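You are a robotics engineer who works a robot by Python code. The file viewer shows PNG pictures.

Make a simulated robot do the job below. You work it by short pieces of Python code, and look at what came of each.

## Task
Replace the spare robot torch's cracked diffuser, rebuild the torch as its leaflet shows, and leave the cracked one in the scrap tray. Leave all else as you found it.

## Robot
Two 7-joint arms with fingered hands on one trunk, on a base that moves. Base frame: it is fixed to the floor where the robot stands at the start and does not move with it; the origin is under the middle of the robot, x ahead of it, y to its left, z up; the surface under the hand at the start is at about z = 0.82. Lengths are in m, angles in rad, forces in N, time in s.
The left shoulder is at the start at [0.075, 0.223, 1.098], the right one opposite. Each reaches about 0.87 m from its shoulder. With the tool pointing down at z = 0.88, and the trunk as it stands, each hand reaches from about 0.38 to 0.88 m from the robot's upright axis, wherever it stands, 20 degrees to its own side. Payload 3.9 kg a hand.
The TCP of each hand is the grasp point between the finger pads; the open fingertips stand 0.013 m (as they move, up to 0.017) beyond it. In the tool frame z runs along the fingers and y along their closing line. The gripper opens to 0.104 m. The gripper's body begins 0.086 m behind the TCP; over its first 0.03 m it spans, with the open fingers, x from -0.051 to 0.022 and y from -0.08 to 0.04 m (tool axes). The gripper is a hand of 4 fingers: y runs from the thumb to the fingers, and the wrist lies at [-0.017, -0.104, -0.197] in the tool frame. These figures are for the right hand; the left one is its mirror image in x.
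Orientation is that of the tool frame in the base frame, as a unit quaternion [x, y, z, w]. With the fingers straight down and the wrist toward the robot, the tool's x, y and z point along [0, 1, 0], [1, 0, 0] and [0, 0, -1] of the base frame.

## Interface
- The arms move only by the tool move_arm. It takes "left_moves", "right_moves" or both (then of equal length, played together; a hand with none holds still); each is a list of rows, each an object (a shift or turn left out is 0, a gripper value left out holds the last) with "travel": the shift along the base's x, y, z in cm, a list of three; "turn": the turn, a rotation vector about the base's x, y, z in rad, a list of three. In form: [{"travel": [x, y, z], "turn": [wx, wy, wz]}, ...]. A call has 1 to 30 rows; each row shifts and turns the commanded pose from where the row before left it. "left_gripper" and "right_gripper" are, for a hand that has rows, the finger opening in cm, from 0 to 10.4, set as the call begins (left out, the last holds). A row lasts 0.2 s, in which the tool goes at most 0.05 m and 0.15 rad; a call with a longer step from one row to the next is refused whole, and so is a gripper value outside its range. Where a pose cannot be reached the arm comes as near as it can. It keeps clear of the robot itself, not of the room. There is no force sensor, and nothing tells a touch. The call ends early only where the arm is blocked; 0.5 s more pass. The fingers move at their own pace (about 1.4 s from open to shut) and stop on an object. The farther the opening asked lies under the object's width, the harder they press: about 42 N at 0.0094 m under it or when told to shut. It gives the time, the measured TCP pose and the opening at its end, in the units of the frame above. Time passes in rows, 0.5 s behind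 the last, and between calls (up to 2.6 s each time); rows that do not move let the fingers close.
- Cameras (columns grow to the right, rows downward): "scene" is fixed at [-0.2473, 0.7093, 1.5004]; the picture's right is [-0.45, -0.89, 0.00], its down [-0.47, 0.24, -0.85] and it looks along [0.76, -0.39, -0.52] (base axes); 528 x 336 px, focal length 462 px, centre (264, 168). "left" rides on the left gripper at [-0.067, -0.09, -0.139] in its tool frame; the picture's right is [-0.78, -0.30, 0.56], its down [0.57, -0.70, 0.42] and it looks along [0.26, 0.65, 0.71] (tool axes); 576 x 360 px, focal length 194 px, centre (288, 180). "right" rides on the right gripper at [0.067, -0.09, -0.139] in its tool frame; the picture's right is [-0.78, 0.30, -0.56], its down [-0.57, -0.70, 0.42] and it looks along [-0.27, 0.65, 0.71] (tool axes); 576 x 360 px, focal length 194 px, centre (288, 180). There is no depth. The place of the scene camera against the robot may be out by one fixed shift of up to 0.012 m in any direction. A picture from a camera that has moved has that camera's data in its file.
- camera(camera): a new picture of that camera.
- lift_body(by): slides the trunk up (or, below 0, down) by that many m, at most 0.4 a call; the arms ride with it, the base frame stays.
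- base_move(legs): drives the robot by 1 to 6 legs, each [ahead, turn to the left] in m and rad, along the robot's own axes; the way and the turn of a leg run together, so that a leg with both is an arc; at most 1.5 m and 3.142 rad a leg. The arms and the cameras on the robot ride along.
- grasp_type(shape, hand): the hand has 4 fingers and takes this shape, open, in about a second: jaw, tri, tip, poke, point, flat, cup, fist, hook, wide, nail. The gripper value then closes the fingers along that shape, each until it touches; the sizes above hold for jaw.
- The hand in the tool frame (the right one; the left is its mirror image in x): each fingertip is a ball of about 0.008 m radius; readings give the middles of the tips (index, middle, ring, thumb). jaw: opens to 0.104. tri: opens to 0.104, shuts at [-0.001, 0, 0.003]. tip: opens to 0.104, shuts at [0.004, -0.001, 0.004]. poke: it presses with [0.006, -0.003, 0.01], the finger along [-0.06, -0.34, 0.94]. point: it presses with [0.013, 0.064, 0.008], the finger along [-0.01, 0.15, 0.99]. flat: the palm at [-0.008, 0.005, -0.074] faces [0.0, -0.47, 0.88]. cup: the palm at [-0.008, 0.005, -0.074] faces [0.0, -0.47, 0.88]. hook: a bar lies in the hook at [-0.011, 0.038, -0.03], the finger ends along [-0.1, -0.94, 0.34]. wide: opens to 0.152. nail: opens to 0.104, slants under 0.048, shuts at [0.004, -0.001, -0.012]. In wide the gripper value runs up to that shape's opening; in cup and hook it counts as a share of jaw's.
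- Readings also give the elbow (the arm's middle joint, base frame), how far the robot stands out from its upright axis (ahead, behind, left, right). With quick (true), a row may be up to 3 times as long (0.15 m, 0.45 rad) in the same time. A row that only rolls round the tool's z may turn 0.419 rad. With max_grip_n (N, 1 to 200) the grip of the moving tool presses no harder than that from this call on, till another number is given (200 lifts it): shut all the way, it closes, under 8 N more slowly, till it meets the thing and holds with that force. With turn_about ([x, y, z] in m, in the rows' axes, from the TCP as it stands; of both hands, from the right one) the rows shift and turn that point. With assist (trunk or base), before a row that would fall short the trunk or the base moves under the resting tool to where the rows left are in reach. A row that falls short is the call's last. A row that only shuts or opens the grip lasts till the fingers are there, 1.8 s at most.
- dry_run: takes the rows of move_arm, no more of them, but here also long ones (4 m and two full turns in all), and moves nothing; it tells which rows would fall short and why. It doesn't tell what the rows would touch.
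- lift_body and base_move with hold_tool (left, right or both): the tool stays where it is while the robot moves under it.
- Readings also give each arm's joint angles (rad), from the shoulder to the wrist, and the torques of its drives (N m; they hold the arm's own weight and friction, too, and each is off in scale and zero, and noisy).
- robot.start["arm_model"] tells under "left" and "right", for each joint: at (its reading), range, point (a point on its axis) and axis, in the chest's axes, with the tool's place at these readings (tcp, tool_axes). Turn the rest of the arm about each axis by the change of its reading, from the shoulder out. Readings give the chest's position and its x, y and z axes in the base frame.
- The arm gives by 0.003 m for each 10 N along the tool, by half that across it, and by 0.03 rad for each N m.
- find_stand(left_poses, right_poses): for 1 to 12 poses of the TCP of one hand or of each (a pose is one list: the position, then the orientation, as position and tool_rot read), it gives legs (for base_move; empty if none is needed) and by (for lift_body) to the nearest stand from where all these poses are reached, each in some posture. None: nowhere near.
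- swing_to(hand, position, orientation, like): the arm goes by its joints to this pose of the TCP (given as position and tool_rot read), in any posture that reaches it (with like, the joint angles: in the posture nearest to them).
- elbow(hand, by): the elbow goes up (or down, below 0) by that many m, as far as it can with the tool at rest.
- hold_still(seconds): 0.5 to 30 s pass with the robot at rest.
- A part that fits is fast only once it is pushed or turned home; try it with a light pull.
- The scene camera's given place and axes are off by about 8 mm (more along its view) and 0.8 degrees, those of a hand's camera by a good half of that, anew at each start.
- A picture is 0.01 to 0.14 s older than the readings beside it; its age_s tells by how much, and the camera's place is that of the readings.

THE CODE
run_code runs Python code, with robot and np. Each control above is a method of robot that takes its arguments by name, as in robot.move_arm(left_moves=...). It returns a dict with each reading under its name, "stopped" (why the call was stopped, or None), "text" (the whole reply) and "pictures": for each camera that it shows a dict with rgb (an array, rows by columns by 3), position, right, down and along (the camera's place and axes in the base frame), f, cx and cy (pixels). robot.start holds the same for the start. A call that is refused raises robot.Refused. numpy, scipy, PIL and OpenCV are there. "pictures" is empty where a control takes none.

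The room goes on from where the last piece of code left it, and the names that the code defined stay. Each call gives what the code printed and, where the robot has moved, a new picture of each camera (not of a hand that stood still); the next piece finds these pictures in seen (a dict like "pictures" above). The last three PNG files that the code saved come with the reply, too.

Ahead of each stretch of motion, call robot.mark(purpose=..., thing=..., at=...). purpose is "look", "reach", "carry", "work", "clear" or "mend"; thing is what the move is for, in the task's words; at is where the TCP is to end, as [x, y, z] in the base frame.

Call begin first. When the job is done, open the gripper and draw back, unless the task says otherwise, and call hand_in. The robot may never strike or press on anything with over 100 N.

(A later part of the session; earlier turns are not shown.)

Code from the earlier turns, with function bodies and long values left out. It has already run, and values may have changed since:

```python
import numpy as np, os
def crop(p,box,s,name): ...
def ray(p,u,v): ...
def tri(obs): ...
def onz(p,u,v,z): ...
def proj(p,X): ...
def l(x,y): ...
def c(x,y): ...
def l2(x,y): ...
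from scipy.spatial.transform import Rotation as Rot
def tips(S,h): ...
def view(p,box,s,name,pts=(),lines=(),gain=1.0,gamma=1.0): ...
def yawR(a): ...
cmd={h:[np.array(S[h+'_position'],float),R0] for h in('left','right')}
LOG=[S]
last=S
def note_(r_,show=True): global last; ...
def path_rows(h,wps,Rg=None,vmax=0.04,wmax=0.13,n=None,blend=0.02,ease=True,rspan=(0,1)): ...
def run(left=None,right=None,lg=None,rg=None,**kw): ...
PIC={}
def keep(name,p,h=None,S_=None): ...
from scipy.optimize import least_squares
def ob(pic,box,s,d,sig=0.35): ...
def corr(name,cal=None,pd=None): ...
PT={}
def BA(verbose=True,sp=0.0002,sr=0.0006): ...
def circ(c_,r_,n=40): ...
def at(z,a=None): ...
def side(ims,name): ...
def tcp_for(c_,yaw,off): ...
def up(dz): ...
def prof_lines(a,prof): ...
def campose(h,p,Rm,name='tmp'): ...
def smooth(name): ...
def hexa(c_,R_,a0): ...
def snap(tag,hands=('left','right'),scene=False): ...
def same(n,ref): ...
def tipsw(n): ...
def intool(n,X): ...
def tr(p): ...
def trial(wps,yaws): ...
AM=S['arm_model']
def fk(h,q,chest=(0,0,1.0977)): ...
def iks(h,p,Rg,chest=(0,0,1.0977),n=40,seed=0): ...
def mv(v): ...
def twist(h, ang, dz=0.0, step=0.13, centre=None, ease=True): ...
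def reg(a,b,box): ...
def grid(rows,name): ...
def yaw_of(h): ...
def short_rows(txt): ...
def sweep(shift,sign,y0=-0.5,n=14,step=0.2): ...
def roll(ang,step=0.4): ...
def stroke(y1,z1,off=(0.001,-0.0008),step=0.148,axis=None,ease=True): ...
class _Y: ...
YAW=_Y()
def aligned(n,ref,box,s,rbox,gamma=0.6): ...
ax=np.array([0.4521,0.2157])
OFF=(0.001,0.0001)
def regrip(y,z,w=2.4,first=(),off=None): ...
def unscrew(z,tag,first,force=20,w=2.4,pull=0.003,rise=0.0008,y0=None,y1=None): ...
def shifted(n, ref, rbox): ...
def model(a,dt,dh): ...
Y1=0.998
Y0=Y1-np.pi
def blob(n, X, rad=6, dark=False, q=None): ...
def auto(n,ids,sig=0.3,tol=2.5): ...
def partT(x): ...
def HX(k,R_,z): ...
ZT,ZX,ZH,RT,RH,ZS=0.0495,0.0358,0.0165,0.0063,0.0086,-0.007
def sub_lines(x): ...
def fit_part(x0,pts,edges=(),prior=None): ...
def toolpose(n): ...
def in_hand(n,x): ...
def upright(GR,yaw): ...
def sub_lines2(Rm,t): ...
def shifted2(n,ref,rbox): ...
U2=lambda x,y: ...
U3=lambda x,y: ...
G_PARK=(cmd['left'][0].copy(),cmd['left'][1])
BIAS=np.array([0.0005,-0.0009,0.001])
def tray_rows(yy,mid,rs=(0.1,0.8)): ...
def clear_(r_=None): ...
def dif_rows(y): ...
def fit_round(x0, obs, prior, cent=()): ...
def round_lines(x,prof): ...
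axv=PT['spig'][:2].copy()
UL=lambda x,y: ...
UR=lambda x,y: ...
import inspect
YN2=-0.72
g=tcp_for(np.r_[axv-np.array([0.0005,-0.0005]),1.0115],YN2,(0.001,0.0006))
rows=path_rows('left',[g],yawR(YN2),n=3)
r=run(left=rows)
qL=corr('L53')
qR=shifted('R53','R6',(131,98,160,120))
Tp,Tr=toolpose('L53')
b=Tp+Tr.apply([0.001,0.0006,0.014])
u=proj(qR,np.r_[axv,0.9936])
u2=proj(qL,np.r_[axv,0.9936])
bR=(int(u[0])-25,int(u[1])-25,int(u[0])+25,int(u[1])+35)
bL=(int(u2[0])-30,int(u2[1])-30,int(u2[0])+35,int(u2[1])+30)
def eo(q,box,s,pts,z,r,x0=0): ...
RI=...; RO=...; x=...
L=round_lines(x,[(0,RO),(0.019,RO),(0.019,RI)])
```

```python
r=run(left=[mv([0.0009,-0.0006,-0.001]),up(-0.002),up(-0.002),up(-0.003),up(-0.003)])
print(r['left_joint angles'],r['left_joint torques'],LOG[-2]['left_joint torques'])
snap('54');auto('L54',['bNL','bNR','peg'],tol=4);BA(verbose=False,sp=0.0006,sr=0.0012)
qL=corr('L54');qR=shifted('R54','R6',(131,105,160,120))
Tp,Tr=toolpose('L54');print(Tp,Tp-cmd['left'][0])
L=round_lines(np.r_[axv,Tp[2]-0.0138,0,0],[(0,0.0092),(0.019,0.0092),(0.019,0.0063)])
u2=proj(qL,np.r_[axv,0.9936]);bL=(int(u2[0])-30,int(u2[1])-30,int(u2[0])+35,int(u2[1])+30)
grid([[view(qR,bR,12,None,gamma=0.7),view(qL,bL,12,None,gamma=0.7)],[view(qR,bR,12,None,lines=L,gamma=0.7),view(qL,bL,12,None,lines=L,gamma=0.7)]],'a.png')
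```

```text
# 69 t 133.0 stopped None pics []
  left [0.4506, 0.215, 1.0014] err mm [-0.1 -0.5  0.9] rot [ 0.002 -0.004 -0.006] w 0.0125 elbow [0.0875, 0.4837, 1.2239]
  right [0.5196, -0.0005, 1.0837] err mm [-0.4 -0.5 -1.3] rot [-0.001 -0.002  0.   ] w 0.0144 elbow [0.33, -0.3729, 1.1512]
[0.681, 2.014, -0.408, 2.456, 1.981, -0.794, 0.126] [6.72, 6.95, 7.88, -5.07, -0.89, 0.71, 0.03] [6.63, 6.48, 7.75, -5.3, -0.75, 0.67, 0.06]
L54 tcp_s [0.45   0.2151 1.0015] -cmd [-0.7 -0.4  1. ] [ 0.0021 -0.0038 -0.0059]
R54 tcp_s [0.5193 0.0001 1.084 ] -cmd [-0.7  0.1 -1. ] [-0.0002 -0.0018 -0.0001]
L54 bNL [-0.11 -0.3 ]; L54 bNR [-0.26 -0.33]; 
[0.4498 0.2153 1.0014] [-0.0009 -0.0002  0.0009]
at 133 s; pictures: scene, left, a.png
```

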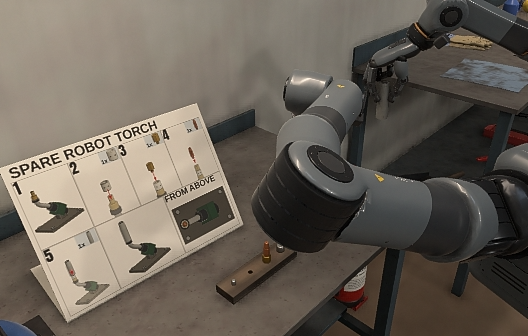

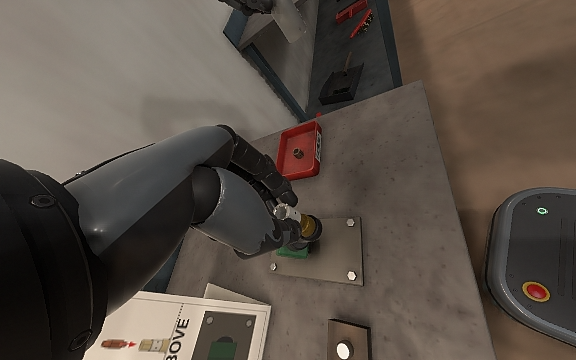

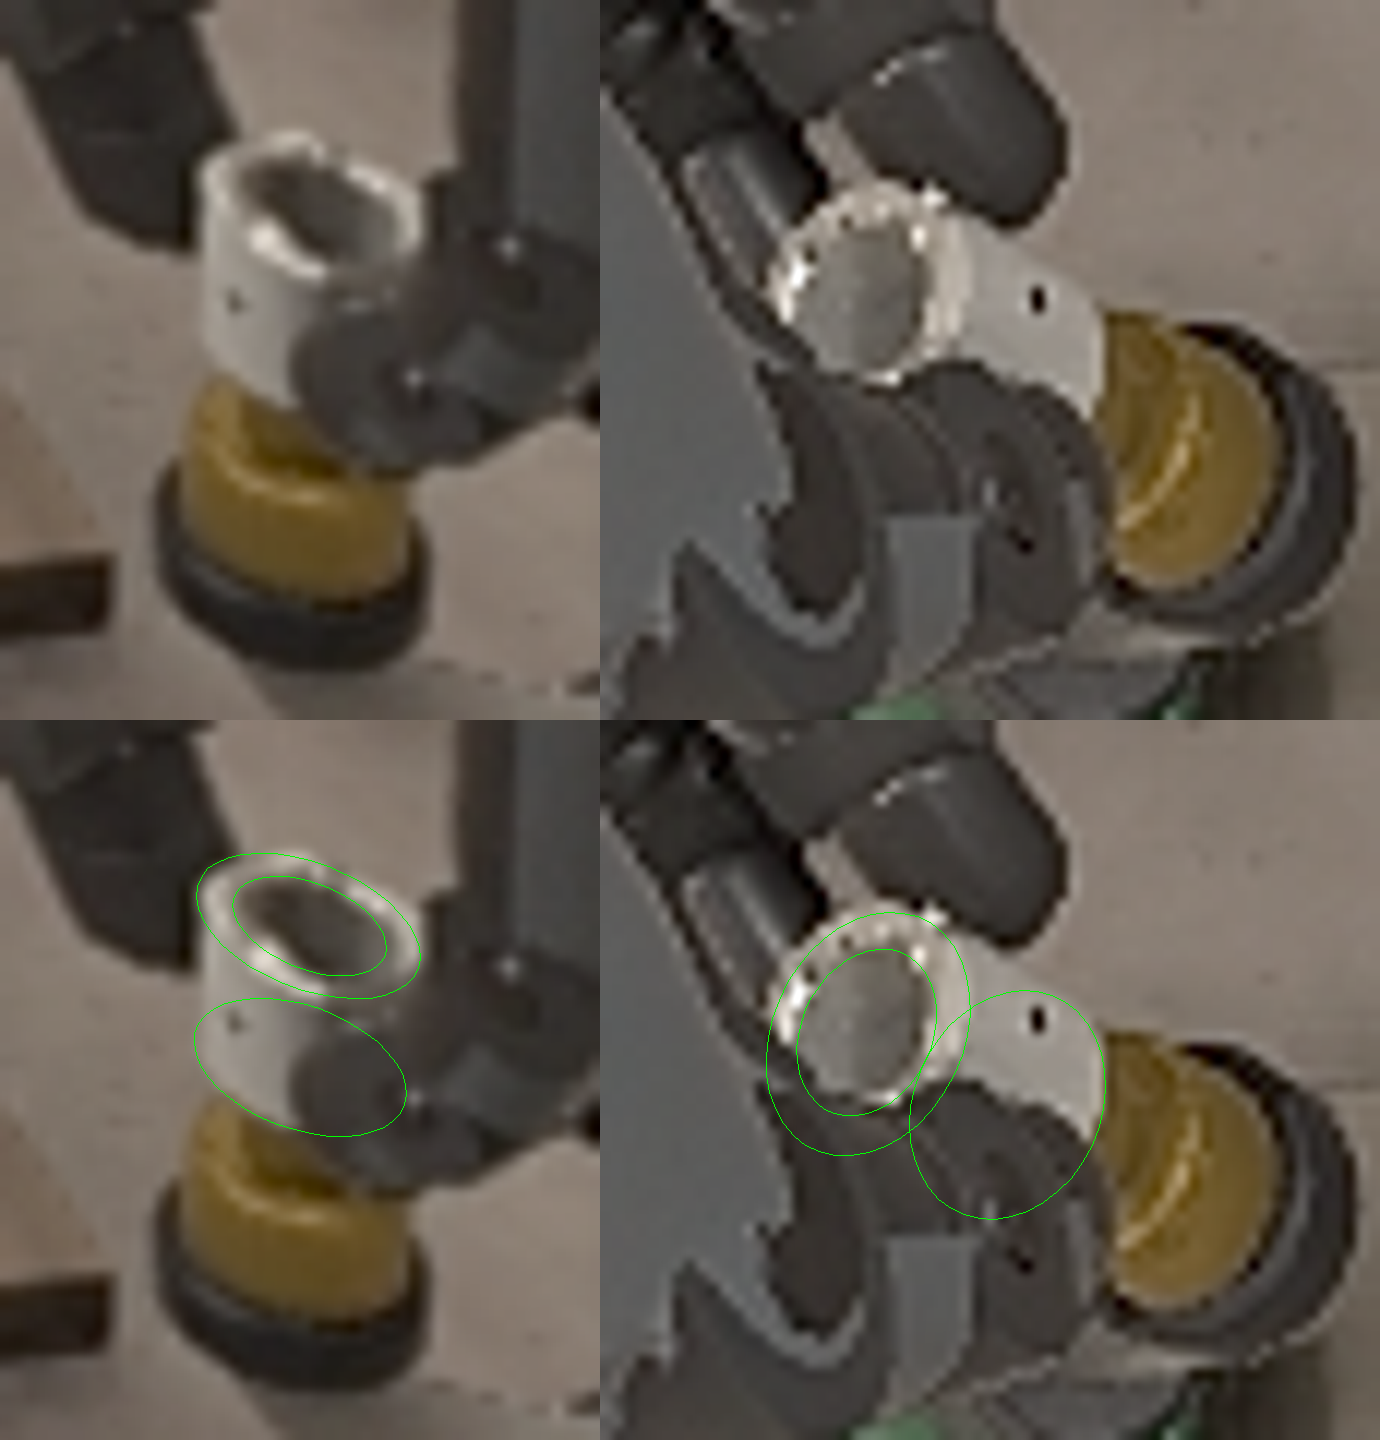

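```python
r=run(left=[up(-0.004),up(-0.005),up(-0.004),up(-0.002)])
print(r['left_joint angles'],r['left_joint torques'],LOG[-2]['left_joint torques'])
snap('55');auto('L55',['bNL','bNR','peg'],tol=4);BA(verbose=False,sp=0.0006,sr=0.0012)
qL=corr('L55');qR=shifted('R55','R6',(131,108,160,120))
Tp,Tr=toolpose('L55');print(Tp,Tp-cmd['left'][0])
L=round_lines(np.r_[axv,0.975,0,0],[(0,0.0092),(0.019,0.0092),(0.019,0.0063)])
u2=proj(qL,np.r_[axv,0.9936]);bL=(int(u2[0])-25,int(u2[1])-30,int(u2[0])+40,int(u2[1])+30)
grid([[view(qR,bR,12,None,gamma=0.7),view(qL,bL,12,None,gamma=0.7)],[view(qR,bR,12,None,lines=L,gamma=0.7),view(qL,bL,12,None,lines=L,gamma=0.7)]],'a.png')
```

```text
# 70 t 134.0 stopped None pics []
  left [0.4498, 0.2149, 0.9872] err mm [-0.9 -0.6  1.7] rot [ 0.001 -0.008 -0.006] w 0.0124 elbow [0.089, 0.4883, 1.2216]
  right [0.5183, 0.0006, 1.0845] err mm [-1.7  0.6 -0.5] rot [ 0.001 -0.003  0.   ] w 0.0144 elbow [0.33, -0.3729, 1.1512]
[0.653, 2.007, -0.428, 2.468, 1.93, -0.761, 0.14] [4.88, 6.21, 6.28, -3.65, -0.69, 0.38, 0.03] [6.72, 6.95, 7.88, -5.07, -0.89, 0.71, 0.03]
L55 tcp_s [0.4498 0.2153 0.9889] -cmd [-0.9 -0.2  3.4] [ 0.0027 -0.0079 -0.0066]
R55 tcp_s [0.5185 0.001  1.0844] -cmd [-1.5  1.  -0.6] [ 0.001  -0.0033  0.0008]
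L55 bNL [-0.23 -0.11]; L55 bNR [-0.15 -0.11]; 
[0.4496 0.2153 0.9888] [-0.0011 -0.0001  0.0033]
at 134 s; pictures: scene, left, a.png
```

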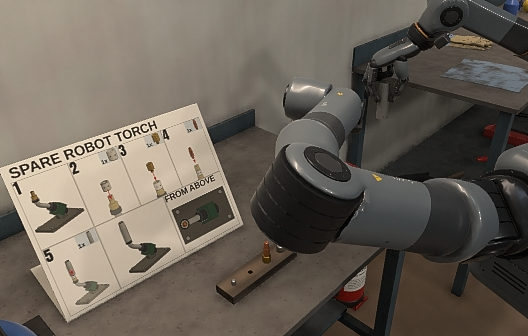

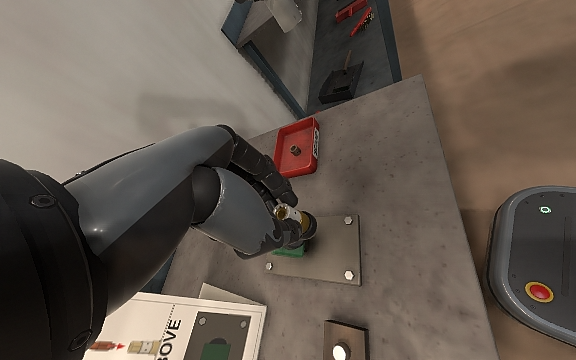

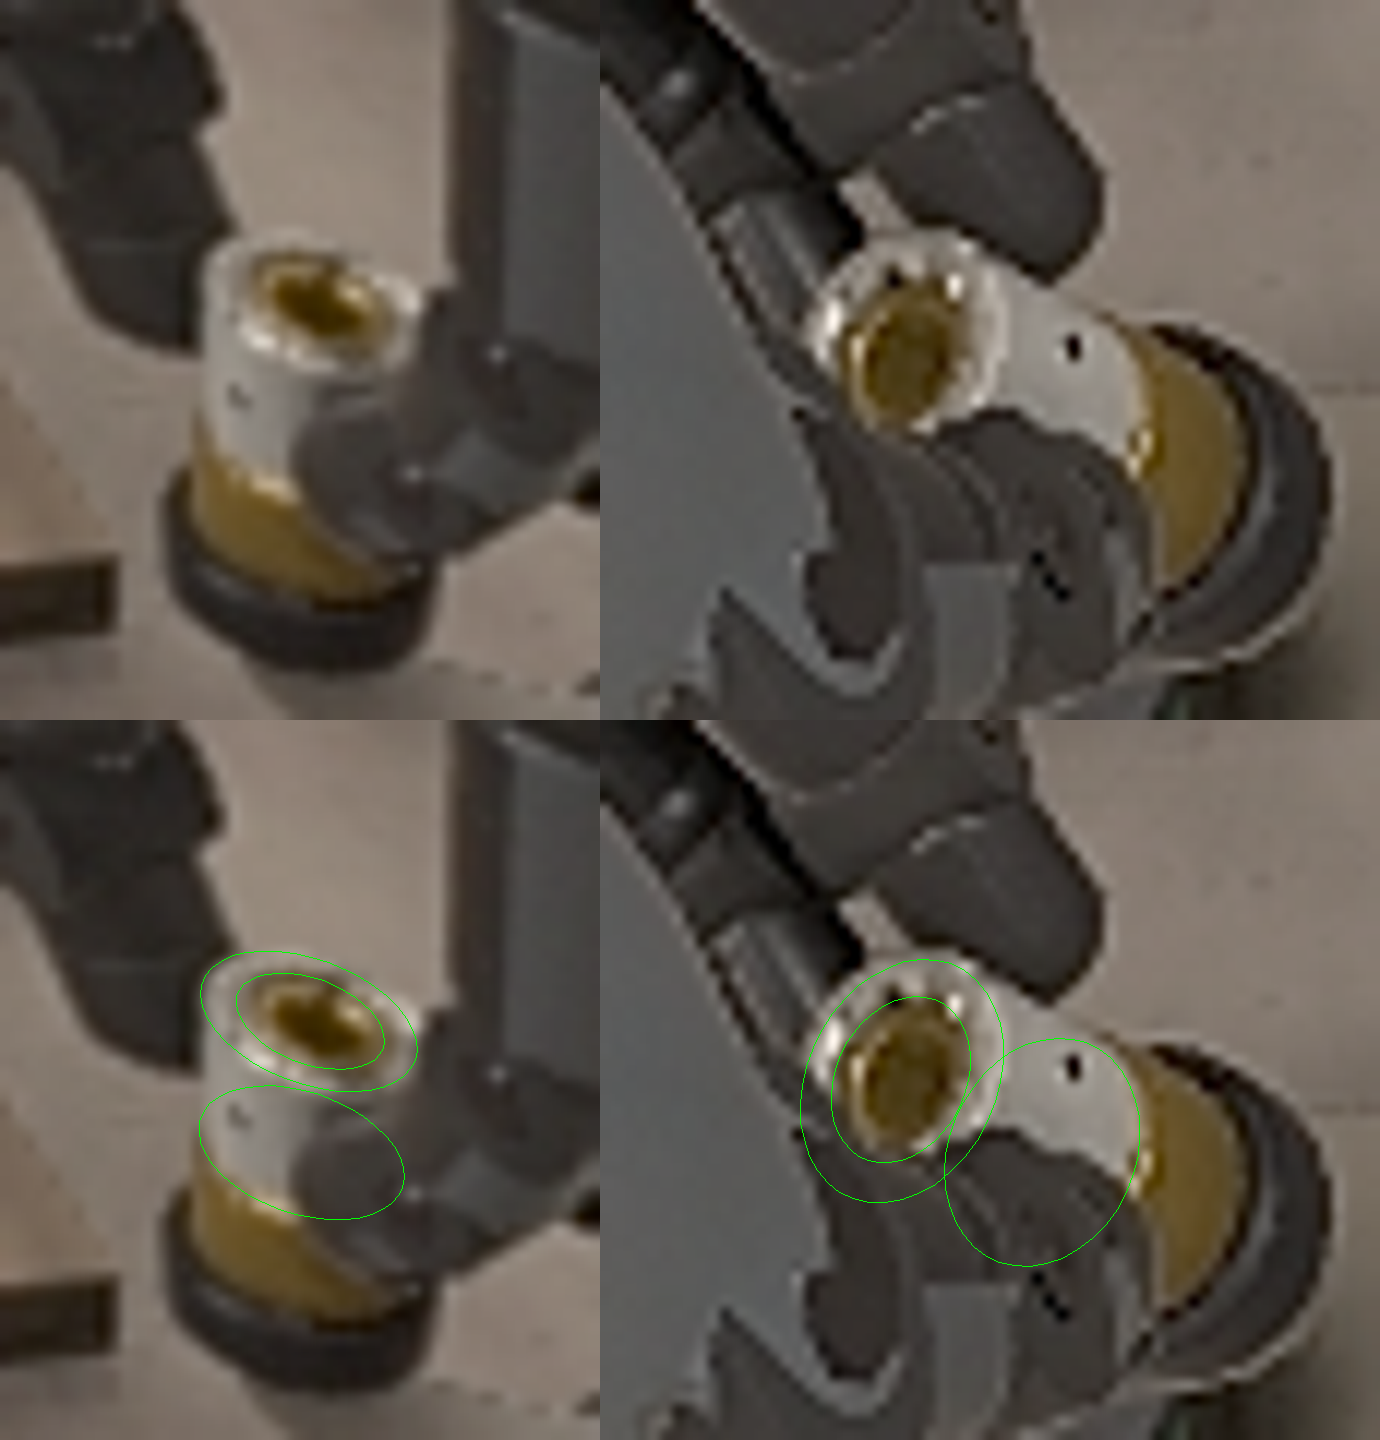

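```python
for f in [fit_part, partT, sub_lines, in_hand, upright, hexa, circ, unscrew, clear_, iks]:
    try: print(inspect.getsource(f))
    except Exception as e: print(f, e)
print(HX, G_PARK)
for n in ['L47','L48','L49','L50','L51','L55','R55','R49','C49']:
    if n in PIC:
        q=corr(n);print(n,np.round(q['position'],3),np.round(proj(q,PT['h1']+[0,0,0.02]),1),round(float(np.linalg.norm(q['position']-PT['h1'])),3))
```

```text
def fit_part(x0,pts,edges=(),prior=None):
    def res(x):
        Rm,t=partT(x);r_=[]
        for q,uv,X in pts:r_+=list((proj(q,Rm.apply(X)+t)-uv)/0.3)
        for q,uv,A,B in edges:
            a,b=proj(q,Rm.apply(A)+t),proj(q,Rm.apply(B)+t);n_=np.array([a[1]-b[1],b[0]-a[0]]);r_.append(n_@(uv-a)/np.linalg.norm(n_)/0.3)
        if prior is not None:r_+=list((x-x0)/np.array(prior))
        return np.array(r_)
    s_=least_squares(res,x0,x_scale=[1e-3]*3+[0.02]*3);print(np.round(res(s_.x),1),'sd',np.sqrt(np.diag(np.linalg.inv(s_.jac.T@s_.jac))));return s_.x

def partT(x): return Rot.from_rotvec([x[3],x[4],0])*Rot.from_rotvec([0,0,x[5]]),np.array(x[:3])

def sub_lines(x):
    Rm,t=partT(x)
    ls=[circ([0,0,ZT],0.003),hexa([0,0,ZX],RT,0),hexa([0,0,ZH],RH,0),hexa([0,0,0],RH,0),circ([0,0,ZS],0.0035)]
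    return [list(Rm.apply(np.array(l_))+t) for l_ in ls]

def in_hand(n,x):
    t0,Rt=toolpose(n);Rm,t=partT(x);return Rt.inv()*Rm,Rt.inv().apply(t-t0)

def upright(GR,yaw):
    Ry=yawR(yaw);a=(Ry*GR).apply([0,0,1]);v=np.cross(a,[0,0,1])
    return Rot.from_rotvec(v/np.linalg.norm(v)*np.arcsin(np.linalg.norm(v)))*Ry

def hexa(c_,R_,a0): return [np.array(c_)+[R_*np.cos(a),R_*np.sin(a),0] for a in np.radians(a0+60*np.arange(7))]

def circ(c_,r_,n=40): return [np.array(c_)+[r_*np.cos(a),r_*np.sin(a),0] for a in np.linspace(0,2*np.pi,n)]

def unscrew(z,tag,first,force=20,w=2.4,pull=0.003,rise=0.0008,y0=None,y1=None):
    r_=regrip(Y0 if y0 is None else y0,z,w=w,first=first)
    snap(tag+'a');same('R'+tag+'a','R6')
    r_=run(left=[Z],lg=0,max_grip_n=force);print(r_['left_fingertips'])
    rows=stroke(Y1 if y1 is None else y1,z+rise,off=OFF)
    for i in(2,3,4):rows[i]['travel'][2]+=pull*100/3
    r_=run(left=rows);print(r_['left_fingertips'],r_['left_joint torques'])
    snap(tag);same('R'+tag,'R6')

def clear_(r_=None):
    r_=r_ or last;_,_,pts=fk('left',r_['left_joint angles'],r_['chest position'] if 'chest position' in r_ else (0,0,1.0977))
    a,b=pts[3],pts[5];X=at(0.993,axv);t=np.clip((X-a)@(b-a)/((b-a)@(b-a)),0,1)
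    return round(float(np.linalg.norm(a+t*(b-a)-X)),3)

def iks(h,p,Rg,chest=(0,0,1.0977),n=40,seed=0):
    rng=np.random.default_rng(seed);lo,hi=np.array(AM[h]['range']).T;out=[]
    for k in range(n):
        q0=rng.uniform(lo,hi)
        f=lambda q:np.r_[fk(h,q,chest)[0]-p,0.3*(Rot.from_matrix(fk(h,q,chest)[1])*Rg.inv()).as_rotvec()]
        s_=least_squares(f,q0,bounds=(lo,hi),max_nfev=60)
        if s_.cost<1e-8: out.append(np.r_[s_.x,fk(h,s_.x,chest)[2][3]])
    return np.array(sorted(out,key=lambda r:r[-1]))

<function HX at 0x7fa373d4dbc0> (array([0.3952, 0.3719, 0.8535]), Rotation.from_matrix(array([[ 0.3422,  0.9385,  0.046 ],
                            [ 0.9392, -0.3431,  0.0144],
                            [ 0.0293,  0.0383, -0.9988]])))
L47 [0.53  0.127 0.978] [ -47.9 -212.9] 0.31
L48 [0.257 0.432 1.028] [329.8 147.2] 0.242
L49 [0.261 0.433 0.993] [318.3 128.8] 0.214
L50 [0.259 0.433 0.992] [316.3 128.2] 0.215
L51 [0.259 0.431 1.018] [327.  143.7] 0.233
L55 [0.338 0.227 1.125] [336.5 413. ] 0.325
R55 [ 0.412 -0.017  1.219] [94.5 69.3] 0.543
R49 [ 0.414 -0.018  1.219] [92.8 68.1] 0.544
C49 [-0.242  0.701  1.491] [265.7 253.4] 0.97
at 134 s; pictures: none, as the robot has not moved
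```

```python
ims=[];BX={}
for n in ['L48','L49','L50','L51']:
    q=corr(n);u=proj(q,PT['h1']+[0,0,0.022]);BX[n]=(int(u[0])-26,int(u[1])-22,int(u[0])+26,int(u[1])+22)
    ims.append(view(q,BX[n],14,None,gamma=0.6))
print(BX)
grid([ims[:2],ims[2:]],'a.png')
q=shifted('R55','R6',(95,80,135,118));u=proj(q,PT['h1']+[0,0,0.022]);bx=(int(u[0])-16,int(u[1])-20,int(u[0])+16,int(u[1])+20);print(bx)
qc=corr('C52');u=proj(qc,PT['h1']+[0,0,0.022]);bc=(int(u[0])-16,int(u[1])-20,int(u[0])+16,int(u[1])+20)
side([view(q,bx,20,None,gamma=0.6),view(qc,bc,20,None,gamma=0.6)],'b.png')
```

```text
{'L48': (303, 124, 355, 168), 'L49': (291, 105, 343, 149), 'L50': (289, 105, 341, 149), 'L51': (300, 120, 352, 164)}
(77, 47, 109, 87)
at 134 s; pictures: a.png, b.png
```

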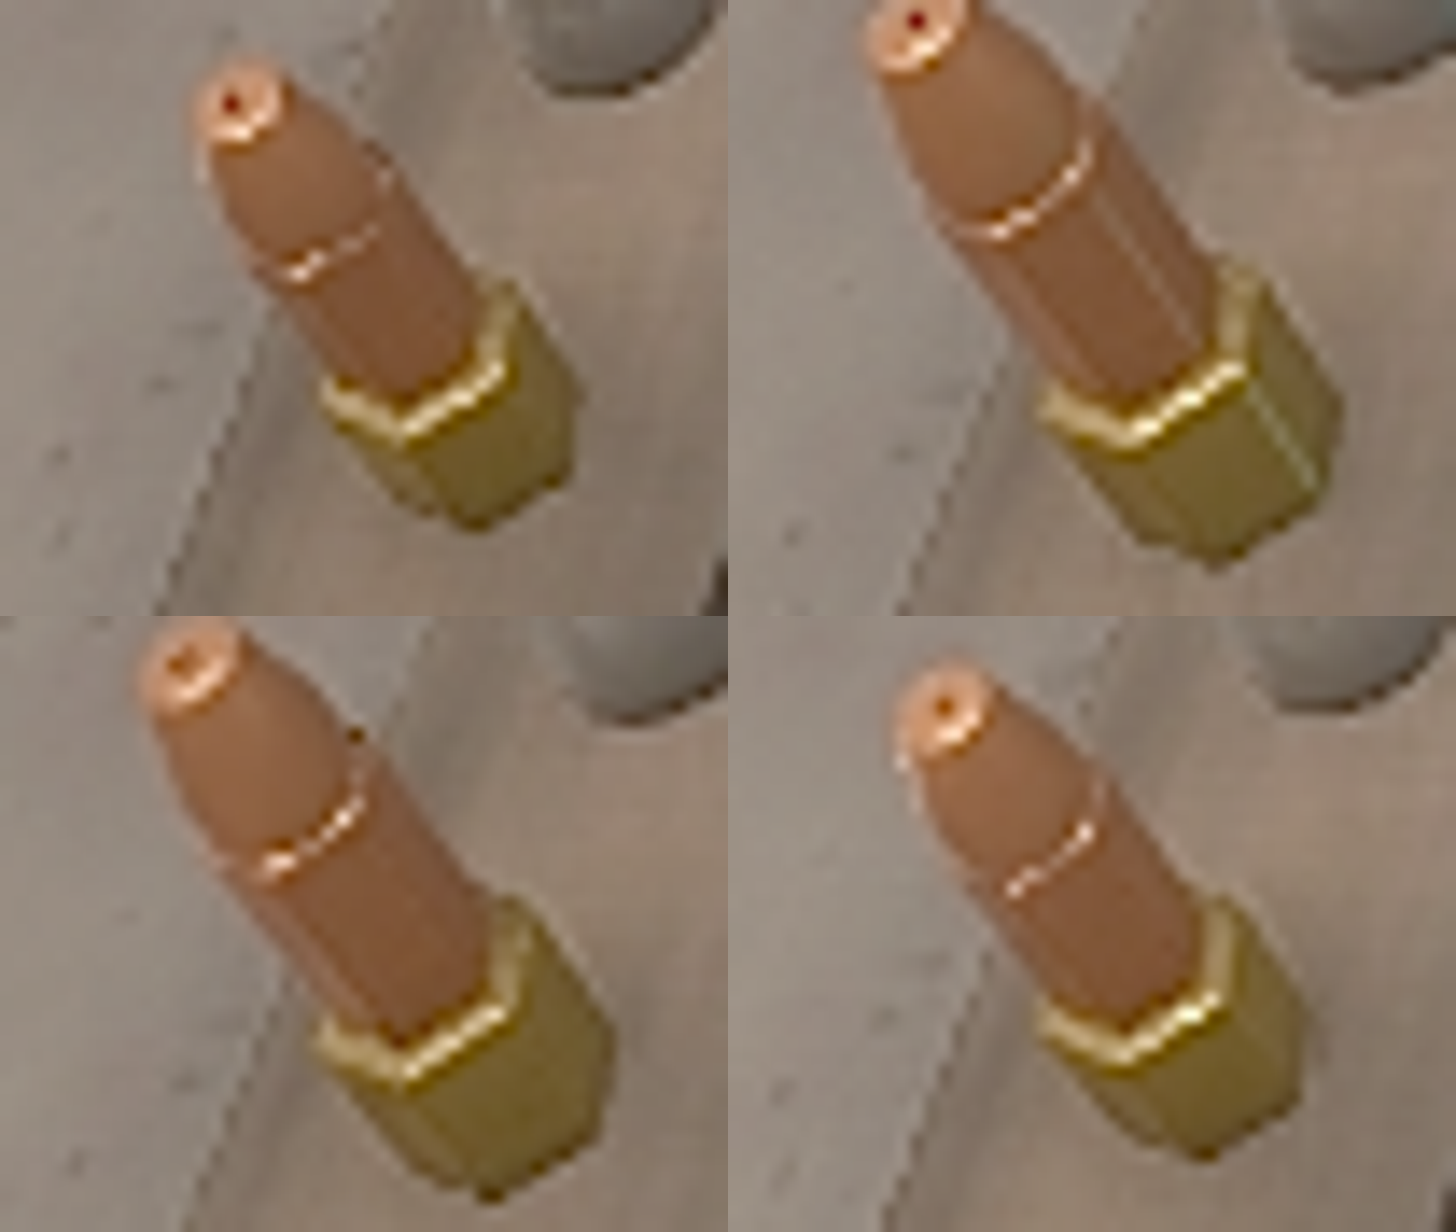

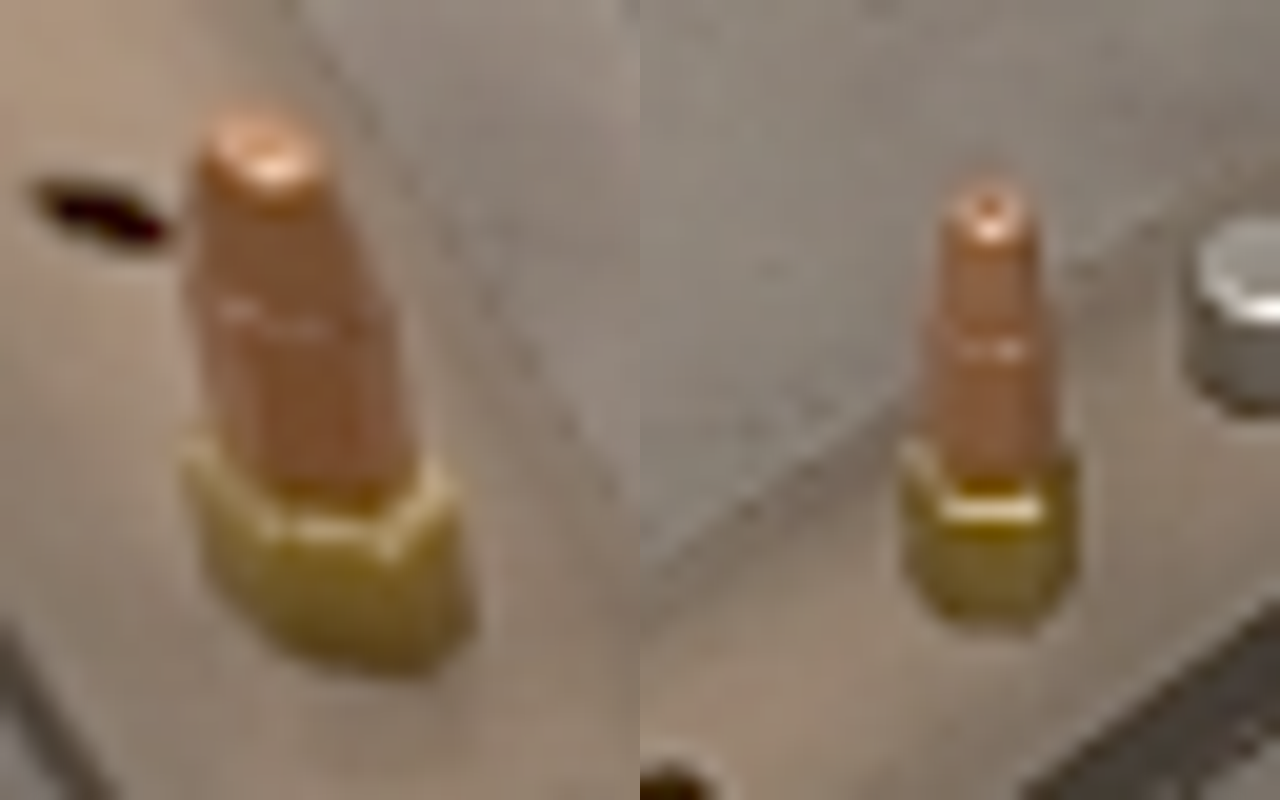

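```python
def ep(n,box,s,x0,y0,d,q=None): 
    q=q or corr(n);return [(q,np.array([box[0]+(x-x0)/s,box[1]+(y-y0)/s]),X) for (x,y),X in d]
pts=ep('L49',BX['L49'],14,728,0,[((1038,410),HX(1,RH,ZH)),((1130,447),HX(2,RH,ZH)),((1246,372),HX(3,RH,ZH)),((1246,265),HX(4,RH,ZH)),((1215,572),HX(2,RH,0)),((1322,495),HX(3,RH,0)),((1343,405),HX(4,RH,0)),((917,20),[0,0,ZT])])
pts+=ep('L50',BX['L50'],14,0,616,[((314,1048),HX(1,RH,ZH)),((404,1083),HX(2,RH,ZH)),((512,1015),HX(3,RH,ZH)),((520,905),HX(4,RH,ZH)),((490,1203),HX(2,RH,0)),((598,1135),HX(3,RH,0)),((180,663),[0,0,ZT])])
pts+=ep('L51',BX['L51'],14,728,616,[((1038,1025),HX(1,RH,ZH)),((1117,1063),HX(2,RH,ZH)),((1222,1000),HX(3,RH,ZH)),((1225,900),HX(4,RH,ZH)),((1205,1163),HX(2,RH,0)),((945,707),[0,0,ZT])])
pts+=ep('R55',bx,20,0,0,[((265,150),[0,0,ZT]),((272,535),HX(4,RH,ZH)),((390,548),HX(5,RH,ZH))],q=shifted('R55','R6',(95,80,135,118)))
xp=fit_part(np.r_[PT['h1'],0,0,0.05],pts,prior=[0.002,0.002,0.001,0.02,0.02,1]);print(xp,np.degrees(xp[5]))
# earlier: in-hand hex direction
for k in ['GR','xin','GT']:
    if k in globals(): print(k,globals()[k] if not hasattr(globals()[k],'as_rotvec') else globals()[k].as_matrix())
print(Y0,Y1,OFF,BIAS,ax,YAW)
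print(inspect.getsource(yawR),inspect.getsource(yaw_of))
```

```text
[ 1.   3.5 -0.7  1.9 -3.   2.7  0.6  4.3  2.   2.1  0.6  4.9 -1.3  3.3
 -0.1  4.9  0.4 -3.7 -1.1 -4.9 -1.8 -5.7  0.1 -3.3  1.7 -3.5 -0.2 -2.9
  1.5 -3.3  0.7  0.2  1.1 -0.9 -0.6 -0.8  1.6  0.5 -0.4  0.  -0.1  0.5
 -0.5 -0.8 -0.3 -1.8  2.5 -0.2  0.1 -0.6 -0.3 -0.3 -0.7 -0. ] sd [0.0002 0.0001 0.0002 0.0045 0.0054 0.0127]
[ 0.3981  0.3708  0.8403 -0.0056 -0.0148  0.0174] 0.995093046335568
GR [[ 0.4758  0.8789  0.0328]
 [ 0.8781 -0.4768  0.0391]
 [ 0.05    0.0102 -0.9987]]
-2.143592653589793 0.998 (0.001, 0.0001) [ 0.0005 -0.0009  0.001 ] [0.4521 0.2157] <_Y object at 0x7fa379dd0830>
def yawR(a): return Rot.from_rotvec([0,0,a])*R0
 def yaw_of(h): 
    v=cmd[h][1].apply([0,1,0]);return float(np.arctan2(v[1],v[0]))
at 134 s; pictures: none, as the robot has not moved
```

```python
YH=-0.51
cH=np.array([0.398,0.3714])
gH=tcp_for(np.r_[cH-np.array([-0.0004,-0.0003]),0.8540],YH,OFF);print(gH)
p0=cmd['left'][0]
w1=p0+[0,0,0.04]
print(trial([w1,gH+[0,0,0.07],gH,gH+[0,0,0.06],at(1.04),at(1.011),at(1.011),at(1.011),at(1.011),at(1.011)],[-0.72,YH,YH,YH,1.0,1.0,0.2,-0.6,-1.4,-2.14]))
for y in(0.8,0.54,0.3,0,-0.3,-0.51):
    print(y,trial([w1,gH+[0,0,0.07],gH,gH+[0,0,0.06],at(1.04),at(1.011),at(1.011),at(1.011),at(1.011),at(1.011)],[-0.72,YH,YH,YH,y,y,y-0.8,y-1.6,y-2.4,y-3.14]))
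print(last["left joints allow a turn about the tool's z of"],last['chest position'],last['trunk travel left (down, up)'])
print(np.array(AM['left']['range']))
for i,r_ in enumerate(LOG):
    if 'left_joint angles' in r_ and i>14: 
        v=Rot.from_quat(r_['left_tool_rot']).apply([0,1,0])
        print(i,r_['left_position'],round(float(np.arctan2(v[1],v[0])),2),r_['left_grip_width'],r_['left_joint angles'],r_['left_elbow'])
```

```text
, 8 (row 5: joint 2, 4 at its end (1 is at the shoulder); short by 0.185 m and 1.344 rad; another posture of the arm reaches the last pose; with assist the robot looks for a place from which the rows are in reach)
0.8 left hand would fall short: row 5, 6, 7, 8 (row 5: joint 2, 4 at its end (1 is at the shoulder); short by 0.182 m and 1.134 rad; another posture of the arm reaches the last pose; with assist the robot looks for a place from which the rows are in reach)
0.54 left hand would fall short: row 5, 6, 7 (row 5: joint 2, 4 at its end (1 is at the shoulder); short by 0.177 m and 0.89 rad; another posture of the arm reaches the last pose; with assist the robot looks for a place from which the rows are in reach)
0.3 left hand would fall short: row 5, 6, 7 (row 5: joint 2, 4 at its end (1 is at the shoulder); short by 0.17 m and 0.663 rad; another posture of the arm reaches the last pose; with assist the robot looks for a place from which the rows are in reach)
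0 left hand would fall short: row 5, 6, 7 (row 5: joint 2, 4 at its end (1 is at the shoulder); short by 0.154 m and 0.384 rad; another posture of the arm reaches the last pose; with assist the robot looks for a place from which the rows are in reach)
-0.3 every row is in reach
-0.51 every row is in reach
[3.491, -0.175] [-0.0014, 0.0001, 1.0958] [-0.549, 0.391]
[[-1.1519  2.9671]
 [-0.4014  2.5656]
 [-2.5656  2.5656]
 [ 0.0349  2.5133]
 [-2.8623  2.8623]
 [-2.0071  2.0071]
 [-3.002   3.002 ]]
15 [0.4614, 0.215, 1.0223] -0.89 0.0046 [-0.194, 1.972, 0.539, 2.255, 2.18, -0.916, -0.148] [0.1004, 0.4838, 1.2133]
16 [0.4564, 0.2181, 1.0267] -0.89 0.0968 [-0.187, 1.969, 0.545, 2.257, 2.176, -0.929, -0.145] [0.0994, 0.4836, 1.2105]
17 [0.4507, 0.2147, 1.0216] -1.25 0.027 [-0.365, 2.107, 0.67, 2.089, 2.541, -0.993, -0.703] [0.1162, 0.4639, 1.2446]
18 [0.4518, 0.2153, 1.0221] -1.25 0.0033 [-0.363, 2.101, 0.668, 2.089, 2.538, -0.997, -0.702] [0.1143, 0.4697, 1.2413]
19 [0.4497, 0.216, 1.0242] -1.24 0.0014 [-0.36, 2.101, 0.67, 2.087, 2.541, -1.004, -0.698] [0.1143, 0.4697, 1.2413]
20 [0.451, 0.2157, 1.0222] -0.74 0.0004 [-0.232, 1.871, 0.611, 2.354, 1.965, -0.967, 0.131] [0.0922, 0.4952, 1.1852]
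21 [0.4521, 0.2146, 1.0231] 0.1 0.0003 [-0.503, 1.998, 0.866, 2.515, 1.445, -1.203, 1.318] [0.1066, 0.4815, 1.2201]
22 [0.4527, 0.2149, 1.0255] 0.85 0.0 [-0.476, 2.372, 0.894, 2.396, 1.669, -1.487, 2.087] [0.1491, 0.4141, 1.292]
23 [0.4526, 0.2146, 1.0258] 0.85 0.0 [-0.473, 2.379, 0.897, 2.393, 1.677, -1.491, 2.086] [0.1501, 0.4109, 1.2943]
24 [0.4521, 0.2135, 1.0256] 0.85 0.0 [-0.471, 2.381, 0.897, 2.393, 1.684, -1.492, 2.084] [0.1501, 0.4109, 1.2943]
25 [0.4527, 0.2139, 1.0252] 0.85 0.0 [-0.471, 2.381, 0.892, 2.396, 1.672, -1.487, 2.089] [0.1532, 0.412, 1.295]
26 [0.4512, 0.2166, 1.0234] -2.29 0.0241 [-0.916, 2.459, 1.122, 1.618, 2.813, -1.597, -1.73] [0.2088, 0.4057, 1.2631]
27 [0.4512, 0.2169, 1.0231] -2.29 0.0024 [-0.916, 2.459, 1.122, 1.618, 2.813, -1.597, -1.728] [0.2065, 0.4032, 1.2634]
28 [0.4506, 0.2142, 1.0245] -0.71 0.001 [-0.504, 1.901, 0.859, 2.342, 1.944, -0.937, 0.168] [0.0942, 0.4908, 1.2001]
29 [0.4527, 0.215, 1.026] 0.85 0.0002 [-0.532, 2.358, 0.953, 2.391, 1.651, -1.522, 2.087] [0.1526, 0.4183, 1.2861]
30 [0.4545, 0.2163, 1.0254] 0.1 0.0259 [-0.51, 2.012, 0.873, 2.501, 1.447, -1.197, 1.309] [0.1107, 0.4773, 1.2208]
31 [0.4515, 0.2163, 1.025] -2.29 0.027 [-0.888, 2.468, 1.089, 1.611, 2.831, -1.597, -1.74] [0.2079, 0.4052, 1.2672]
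32 [0.452, 0.216, 1.0245] -2.28 0.0026 [-0.89, 2.47, 1.089, 1.611, 2.831, -1.597, -1.738] [0.2079, 0.4052, 1.2672]
33 [0.4535, 0.2139, 1.0265] 0.85 0.0014 [-0.506, 2.37, 0.927, 2.391, 1.662, -1.508, 2.084] [0.154, 0.4151, 1.2931]
34 [0.4516, 0.2176, 1.0258] -2.29 0.0259 [-0.871, 2.478, 1.065, 1.602, 2.843, -1.6, -1.752] [0.2063, 0.4039, 1.269]
35 [0.4522, 0.2171, 1.0266] -2.29 0.0051 [-0.871, 2.478, 1.065, 1.604, 2.843, -1.599, -1.751] [0.2063, 0.4039, 1.269]
36 [0.4527, 0.2143, 1.0278] 0.85 0.003 [-0.499, 2.37, 0.923, 2.393, 1.663, -1.508, 2.082] [0.1512, 0.4148, 1.2927]
37 [0.4527, 0.2144, 1.0283] 0.85 0.003 [-0.496, 2.37, 0.925, 2.389, 1.672, -1.51, 2.079] [0.1512, 0.4148, 1.2927]
38 [0.4508, 0.2169, 1.0268] -2.29 0.0255 [-0.88, 2.47, 1.08, 1.609, 2.834, -1.604, -1.747] [0.2038, 0.4023, 1.2682]
39 [0.4512, 0.2174, 1.0271] -2.29 0.0025 [-0.88, 2.471, 1.08, 1.609, 2.834, -1.602, -1.745] [0.2038, 0.4023, 1.2682]
40 [0.4551, 0.2134, 1.0283] 0.85 0.0 [-0.473, 2.374, 0.908, 2.388, 1.682, -1.496, 2.07] [0.1509, 0.4131, 1.2905]
41 [0.452, 0.2162, 1.0289] 0.1 0.0243 [-0.442, 2.007, 0.822, 2.506, 1.468, -1.201, 1.3] [0.1076, 0.4802, 1.2217]
42 [0.4515, 0.2154, 1.0099] -1.62 0.0272 [-0.679, 2.238, 0.899, 1.89, 2.74, -1.178, -1.178] [0.1482, 0.4466, 1.2537]
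43 [0.4513, 0.2174, 1.0112] -1.62 0.0082 [-0.675, 2.236, 0.899, 1.89, 2.738, -1.182, -1.176] [0.1479, 0.4463, 1.256]
44 [0.4499, 0.2151, 1.0113] -0.3 0.0079 [-0.412, 1.883, 0.733, 2.491, 1.562, -1.016, 0.799] [0.092, 0.4941, 1.1906]
45 [0.4524, 0.2134, 1.0134] 0.99 0.0079 [-0.766, 2.377, 1.145, 2.356, 1.63, -1.639, 2.241] [0.1776, 0.4162, 1.2724]
46 [0.4513, 0.2174, 1.0122] -2.15 0.0302 [-1.025, 2.379, 1.237, 1.681, 2.737, -1.515, -1.588] [0.1993, 0.4252, 1.2494]
47 [0.4515, 0.2171, 1.0117] -2.15 0.0106 [-1.023, 2.379, 1.237, 1.682, 2.737, -1.515, -1.587] [0.2006, 0.4275, 1.2464]
48 [0.4511, 0.2162, 1.0164] 0.99 0.0098 [-0.791, 2.361, 1.176, 2.353, 1.627, -1.66, 2.227] [0.1801, 0.4233, 1.2687]
49 [0.4481, 0.2301, 1.0368] -0.36 0.0098 [-0.744, 1.845, 1.124, 2.428, 1.674, -1.058, 0.635] [0.0796, 0.4997, 1.1871]
50 [0.3947, 0.3742, 0.8706] -0.36 0.0098 [-0.892, 1.237, 0.698, 2.492, 1.279, -0.899, 0.113] [-0.0516, 0.4876, 1.063]
51 [0.3949, 0.3716, 0.8586] -0.36 0.0097 [-0.894, 1.241, 0.648, 2.489, 1.23, -0.866, 0.126] [-0.0497, 0.4875, 1.0583]
52 [0.3944, 0.3715, 0.854] -0.36 0.0098 [-0.892, 1.243, 0.632, 2.487, 1.216, -0.857, 0.129] [-0.0497, 0.4875, 1.0583]
53 [0.3945, 0.3696, 0.8552] -0.36 0.0327 [-0.892, 1.243, 0.63, 2.489, 1.215, -0.857, 0.133] [-0.0497, 0.4875, 1.0583]
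54 [0.4508, 0.216, 0.9903] -0.8 0.0324 [-0.632, 1.911, 0.881, 2.346, 1.951, -0.862, 0.031] [0.0918, 0.4887, 1.196]
55 [0.4512, 0.2162, 0.9899] -0.8 0.0137 [-0.632, 1.913, 0.881, 2.344, 1.951, -0.86, 0.031] [0.0918, 0.4887, 1.196]
56 [0.4514, 0.2163, 0.9968] -0.8 0.0112 [-0.62, 1.906, 0.892, 2.34, 1.967, -0.881, 0.028] [0.0955, 0.4919, 1.1945]
57 [0.5999, 0.1251, 0.9407] -1.16 0.0122 [0.944, 0.977, -0.613, 1.796, 1.56, -1.302, -0.288] [0.2926, 0.4163, 1.0318]
58 [0.6011, 0.1251, 0.9406] -1.15 0.0122 [1.702, 1.246, -1.604, 1.791, 2.128, -0.796, -0.45] [0.2808, 0.4167, 1.2026]
59 [0.6199, 0.0607, 0.886] -1.25 0.0122 [1.632, 1.004, -1.606, 1.632, 2.105, -0.737, -0.508] [0.3308, 0.3711, 1.1731]
60 [0.6205, 0.0617, 0.8396] -1.25 0.0112 [1.587, 0.962, -1.651, 1.607, 2.093, -0.663, -0.541] [0.3389, 0.365, 1.1558]
61 [0.6205, 0.0618, 0.8401] -1.25 0.0298 [1.587, 0.962, -1.651, 1.607, 2.094, -0.665, -0.539] [0.3388, 0.3659, 1.1565]
62 [0.3673, 0.4564, 0.8917] -0.41 0.0301 [1.593, 2.512, -1.871, 2.356, 1.93, -0.735, -0.45] [-0.0593, 0.459, 1.178]
63 [0.3701, 0.4559, 0.8566] -0.41 0.0301 [1.552, 2.447, -1.957, 2.335, 1.89, -0.614, -0.466] [-0.0455, 0.4639, 1.1837]
64 [0.3684, 0.4567, 0.8549] -0.41 0.0251 [1.548, 2.45, -1.955, 2.344, 1.883, -0.611, -0.459] [-0.043, 0.4669, 1.1832]
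65 [0.3684, 0.4569, 0.8547] -0.41 0.0126 [1.548, 2.45, -1.955, 2.344, 1.883, -0.613, -0.459] [-0.043, 0.4669, 1.1832]
66 [0.3693, 0.4557, 0.8817] -0.41 0.0126 [1.566, 2.492, -1.881, 2.356, 1.922, -0.693, -0.452] [-0.056, 0.4612, 1.1829]
67 [0.447, 0.2149, 1.0148] -0.53 0.0125 [0.67, 2.086, -0.361, 2.512, 1.873, -0.789, 0.426] [0.0742, 0.4763, 1.2418]
68 [0.449, 0.217, 1.0117] -0.73 0.0125 [0.703, 2.03, -0.4, 2.445, 2.028, -0.808, 0.105] [0.0834, 0.4828, 1.2252]
69 [0.4506, 0.215, 1.0014] -0.73 0.0125 [0.681, 2.014, -0.408, 2.456, 1.981, -0.794, 0.126] [0.0875, 0.4837, 1.2239]
70 [0.4498, 0.2149, 0.9872] -0.73 0.0124 [0.653, 2.007, -0.428, 2.468, 1.93, -0.761, 0.14] [0.089, 0.4883, 1.2216]
at 134 s; pictures: scene
```

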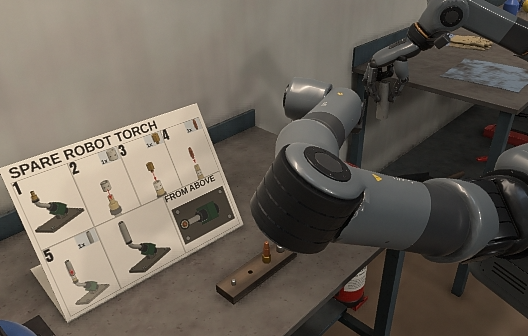

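```python
def trial2(wps,yaws):
    sv=[cmd['left'][0].copy(),cmd['left'][1]];rows=[]
    for w,y in zip(wps,yaws):
        rr_=path_rows('left',[w],yawR(y),n=1);rows+=rr_;cmd['left']=[np.array(w),yawR(y)]
    cmd['left']=sv
    return robot.dry_run(left_moves=rows)
for y in(-0.55,-0.7,-0.9):
    d=trial2([w1,gH+[0,0,0.07],gH,gH+[0,0,0.06],at(1.04),at(1.011),at(1.011),at(1.011),at(1.011),at(1.011),at(1.011),at(1.011)],[-0.72,YH,YH,YH,y,y,y-0.8,y-1.6,y-2.4,y-3.14,y-1.6,y])
    print(y,d['text'][:600])
print([k for k in d])
for y in(-0.6,-2.14,-3.0,-3.74):
    S=iks('left',at(1.011),yawR(y),n=40)
    print(y);print(np.round(S[::3],2))
```

```text
-0.55 every row is in reach
left fingertips at the last pose, as now bent (base frame): [[0.459, 0.201, 1.007], [0.469, 0.218, 1.008], [0.463, 0.243, 1.075], [0.44, 0.223, 1.008]]
-0.7 every row is in reach
left fingertips at the last pose, as now bent (base frame): [[0.457, 0.2, 1.007], [0.469, 0.215, 1.008], [0.467, 0.241, 1.075], [0.441, 0.224, 1.008]]
-0.9 every row is in reach
left fingertips at the last pose, as now bent (base frame): [[0.454, 0.199, 1.007], [0.468, 0.212, 1.008], [0.472, 0.237, 1.075], [0.443, 0.226, 1.008]]
['stopped', 'text', 'every row is in reach', 'left fingertips at the last pose, as now bent (base frame)', 'pictures']
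-0.6
[[ 0.39  0.87  0.14  2.46  1.26 -1.81  0.33  0.2   0.44  0.94]
 [ 1.02  2.   -0.74  2.5   1.84 -0.84  0.34  0.09  0.49  1.22]
 [ 0.25  2.09 -0.15  2.12 -0.96  0.76  2.96  0.09  0.47  1.24]
 [ 2.69 -0.39  2.55  2.5   1.8   1.48  1.13  0.2  -0.01  1.27]
 [ 2.74 -0.26  2.55  2.12 -1.5  -1.36 -1.69  0.2   0.01  1.31]
 [ 0.18  2.56 -0.31  2.24 -0.19  0.48  2.35  0.07  0.39  1.34]]
-2.14
[[ 0.83  1.07 -0.38  1.57 -1.15  1.96  1.74  0.26  0.44  1.04]
 [ 1.43  1.48 -1.35  1.65 -0.71  1.6   1.46  0.23  0.47  1.18]
 [ 2.38 -0.15  2.5   1.58 -1.9  -1.99 -2.8   0.29  0.05  1.27]
 [ 2.45 -0.12  2.43  1.93  1.03  1.93 -0.02  0.27  0.06  1.29]
 [ 2.53  0.02  2.56  1.91  0.94  1.81  0.06  0.26  0.09  1.32]]
-3.0
[[ 1.55  1.26 -1.19  1.78  2.44 -2.   -1.95  0.28  0.43  1.19]
 [ 2.37 -0.35  2.31  1.77  0.75  2.01 -0.79  0.27  0.02  1.24]
 [ 2.5  -0.16  2.53  1.74  0.63  1.88 -0.64  0.26  0.04  1.29]]
-3.74
[[ 2.61 -0.4   2.55  1.83  0.51  1.67 -1.28  0.22 -0.01  1.26]
 [ 2.62 -0.39  2.57  1.82  0.5   1.66 -1.27  0.22 -0.01  1.26]
 [ 2.62 -0.39  2.57  1.82  0.5   1.66 -1.27  0.22 -0.01  1.26]
 [ 2.06  1.13 -1.99  1.59 -0.98  1.98  0.05  0.28  0.37  1.27]]
at 134 s; pictures: scene
```

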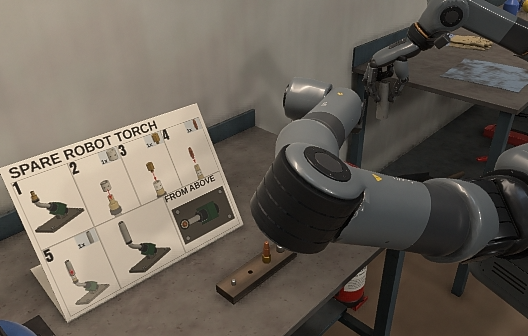

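```python
lo,hi=np.array(AM['left']['range']).T
def ik_like(p,Rg,q0,chest=(0,0,1.0958),h='left'):
    q0=np.array(q0,float);lo,hi=np.array(AM[h]['range']).T
    f=lambda q:np.r_[fk(h,q,chest)[0]-p,0.3*(Rot.from_matrix(fk(h,q,chest)[1])*Rg.inv()).as_rotvec(),0.002*(q-q0)]
    s_=least_squares(f,np.clip(q0,lo+1e-3,hi-1e-3),bounds=(lo,hi));return s_.x,np.linalg.norm(s_.fun[:6])
qa,e=ik_like(cmd['left'][0]+[0,0,0.045],yawR(-0.72),last['left_joint angles']);print(qa,e)
for like in([-0.89,1.24,0.70,2.49,1.28,-0.90,0.11],[-0.8,1.6,0.95,2.45,1.6,-0.9,0.2],[-0.5,1.6,0.6,2.45,1.6,-0.9,0.2]):
    qb,e=ik_like(gH+[0,0,0.08],yawR(YH),like);print(np.round(qb,2),e)
    for t in np.linspace(0,1,9):
        p_,R_,pts=fk('left',qa+(qb-qa)*t,(0,0,1.0958));print(np.round(p_,3),np.round((Rot.from_matrix(R_)*yawR(YH).inv()).as_rotvec(),2),np.round(pts[3],2))
```

```text
[ 0.7307  2.0057 -0.3638  2.4117  2.0553 -0.8783  0.1183] 5.972296550598781e-06
[-0.76  1.29  0.87  2.41  1.63 -1.12 -0.07] 1.5689047459524495e-05
[0.451 0.215 1.03 ] [ 0.   -0.   -0.21] [0.09 0.48 1.22]
[0.447 0.204 1.01 ] [ 0.    0.02 -0.28] [0.1  0.49 1.2 ]
[0.443 0.198 0.994] [-0.01  0.03 -0.33] [0.11 0.5  1.18]
[0.441 0.201 0.981] [-0.04  0.03 -0.35] [0.11 0.51 1.15]
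[0.439 0.213 0.97 ] [-0.06  0.02 -0.33] [0.1  0.51 1.13]
[0.436 0.236 0.961] [-0.08  0.   -0.29] [0.08 0.51 1.1 ]
[0.431 0.271 0.951] [-0.08 -0.01 -0.22] [0.05 0.51 1.08]
[0.419 0.316 0.942] [-0.05 -0.01 -0.12] [0.01 0.51 1.07]
[0.398 0.371 0.934] [ 0. -0.  0.] [-0.03  0.5   1.07]
[-0.91  1.36  0.97  2.41  1.68 -1.03 -0.08] 1.164944474757337e-05
[0.451 0.215 1.03 ] [ 0.   -0.   -0.21] [0.09 0.48 1.22]
[0.447 0.204 1.009] [-0.    0.02 -0.28] [0.1  0.49 1.21]
[0.443 0.199 0.992] [-0.02  0.03 -0.32] [0.11 0.5  1.18]
[0.44  0.202 0.978] [-0.05  0.03 -0.33] [0.1  0.5  1.16]
[0.438 0.214 0.967] [-0.08  0.02 -0.32] [0.09 0.51 1.13]
[0.435 0.238 0.957] [-0.09  0.01 -0.27] [0.07 0.51 1.11]
[0.429 0.272 0.948] [-0.09 -0.   -0.2 ] [0.04 0.51 1.1 ]
[0.418 0.317 0.939] [-0.06 -0.01 -0.11] [0.01 0.51 1.09]
[0.398 0.371 0.934] [0. 0. 0.] [-0.03  0.5   1.1 ]
[-0.72  1.27  0.84  2.42  1.61 -1.15 -0.07] 1.578809108354608e-05
[0.451 0.215 1.03 ] [ 0.   -0.   -0.21] [0.09 0.48 1.22]
[0.447 0.204 1.01 ] [ 0.    0.02 -0.28] [0.1  0.49 1.2 ]
[0.443 0.198 0.994] [-0.01  0.03 -0.33] [0.11 0.5  1.18]
[0.441 0.201 0.982] [-0.03  0.03 -0.35] [0.11 0.51 1.15]
[0.439 0.213 0.972] [-0.05  0.01 -0.34] [0.1  0.51 1.12]
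[0.437 0.236 0.962] [-0.07  0.   -0.3 ] [0.08 0.51 1.1 ]
[0.431 0.271 0.953] [-0.07 -0.01 -0.22] [0.05 0.51 1.08]
[0.419 0.316 0.943] [-0.05 -0.01 -0.12] [0.02 0.51 1.06]
[0.398 0.371 0.934] [0. 0. 0.] [-0.02  0.5   1.06]
at 134 s; pictures: none, as the robot has not moved
```

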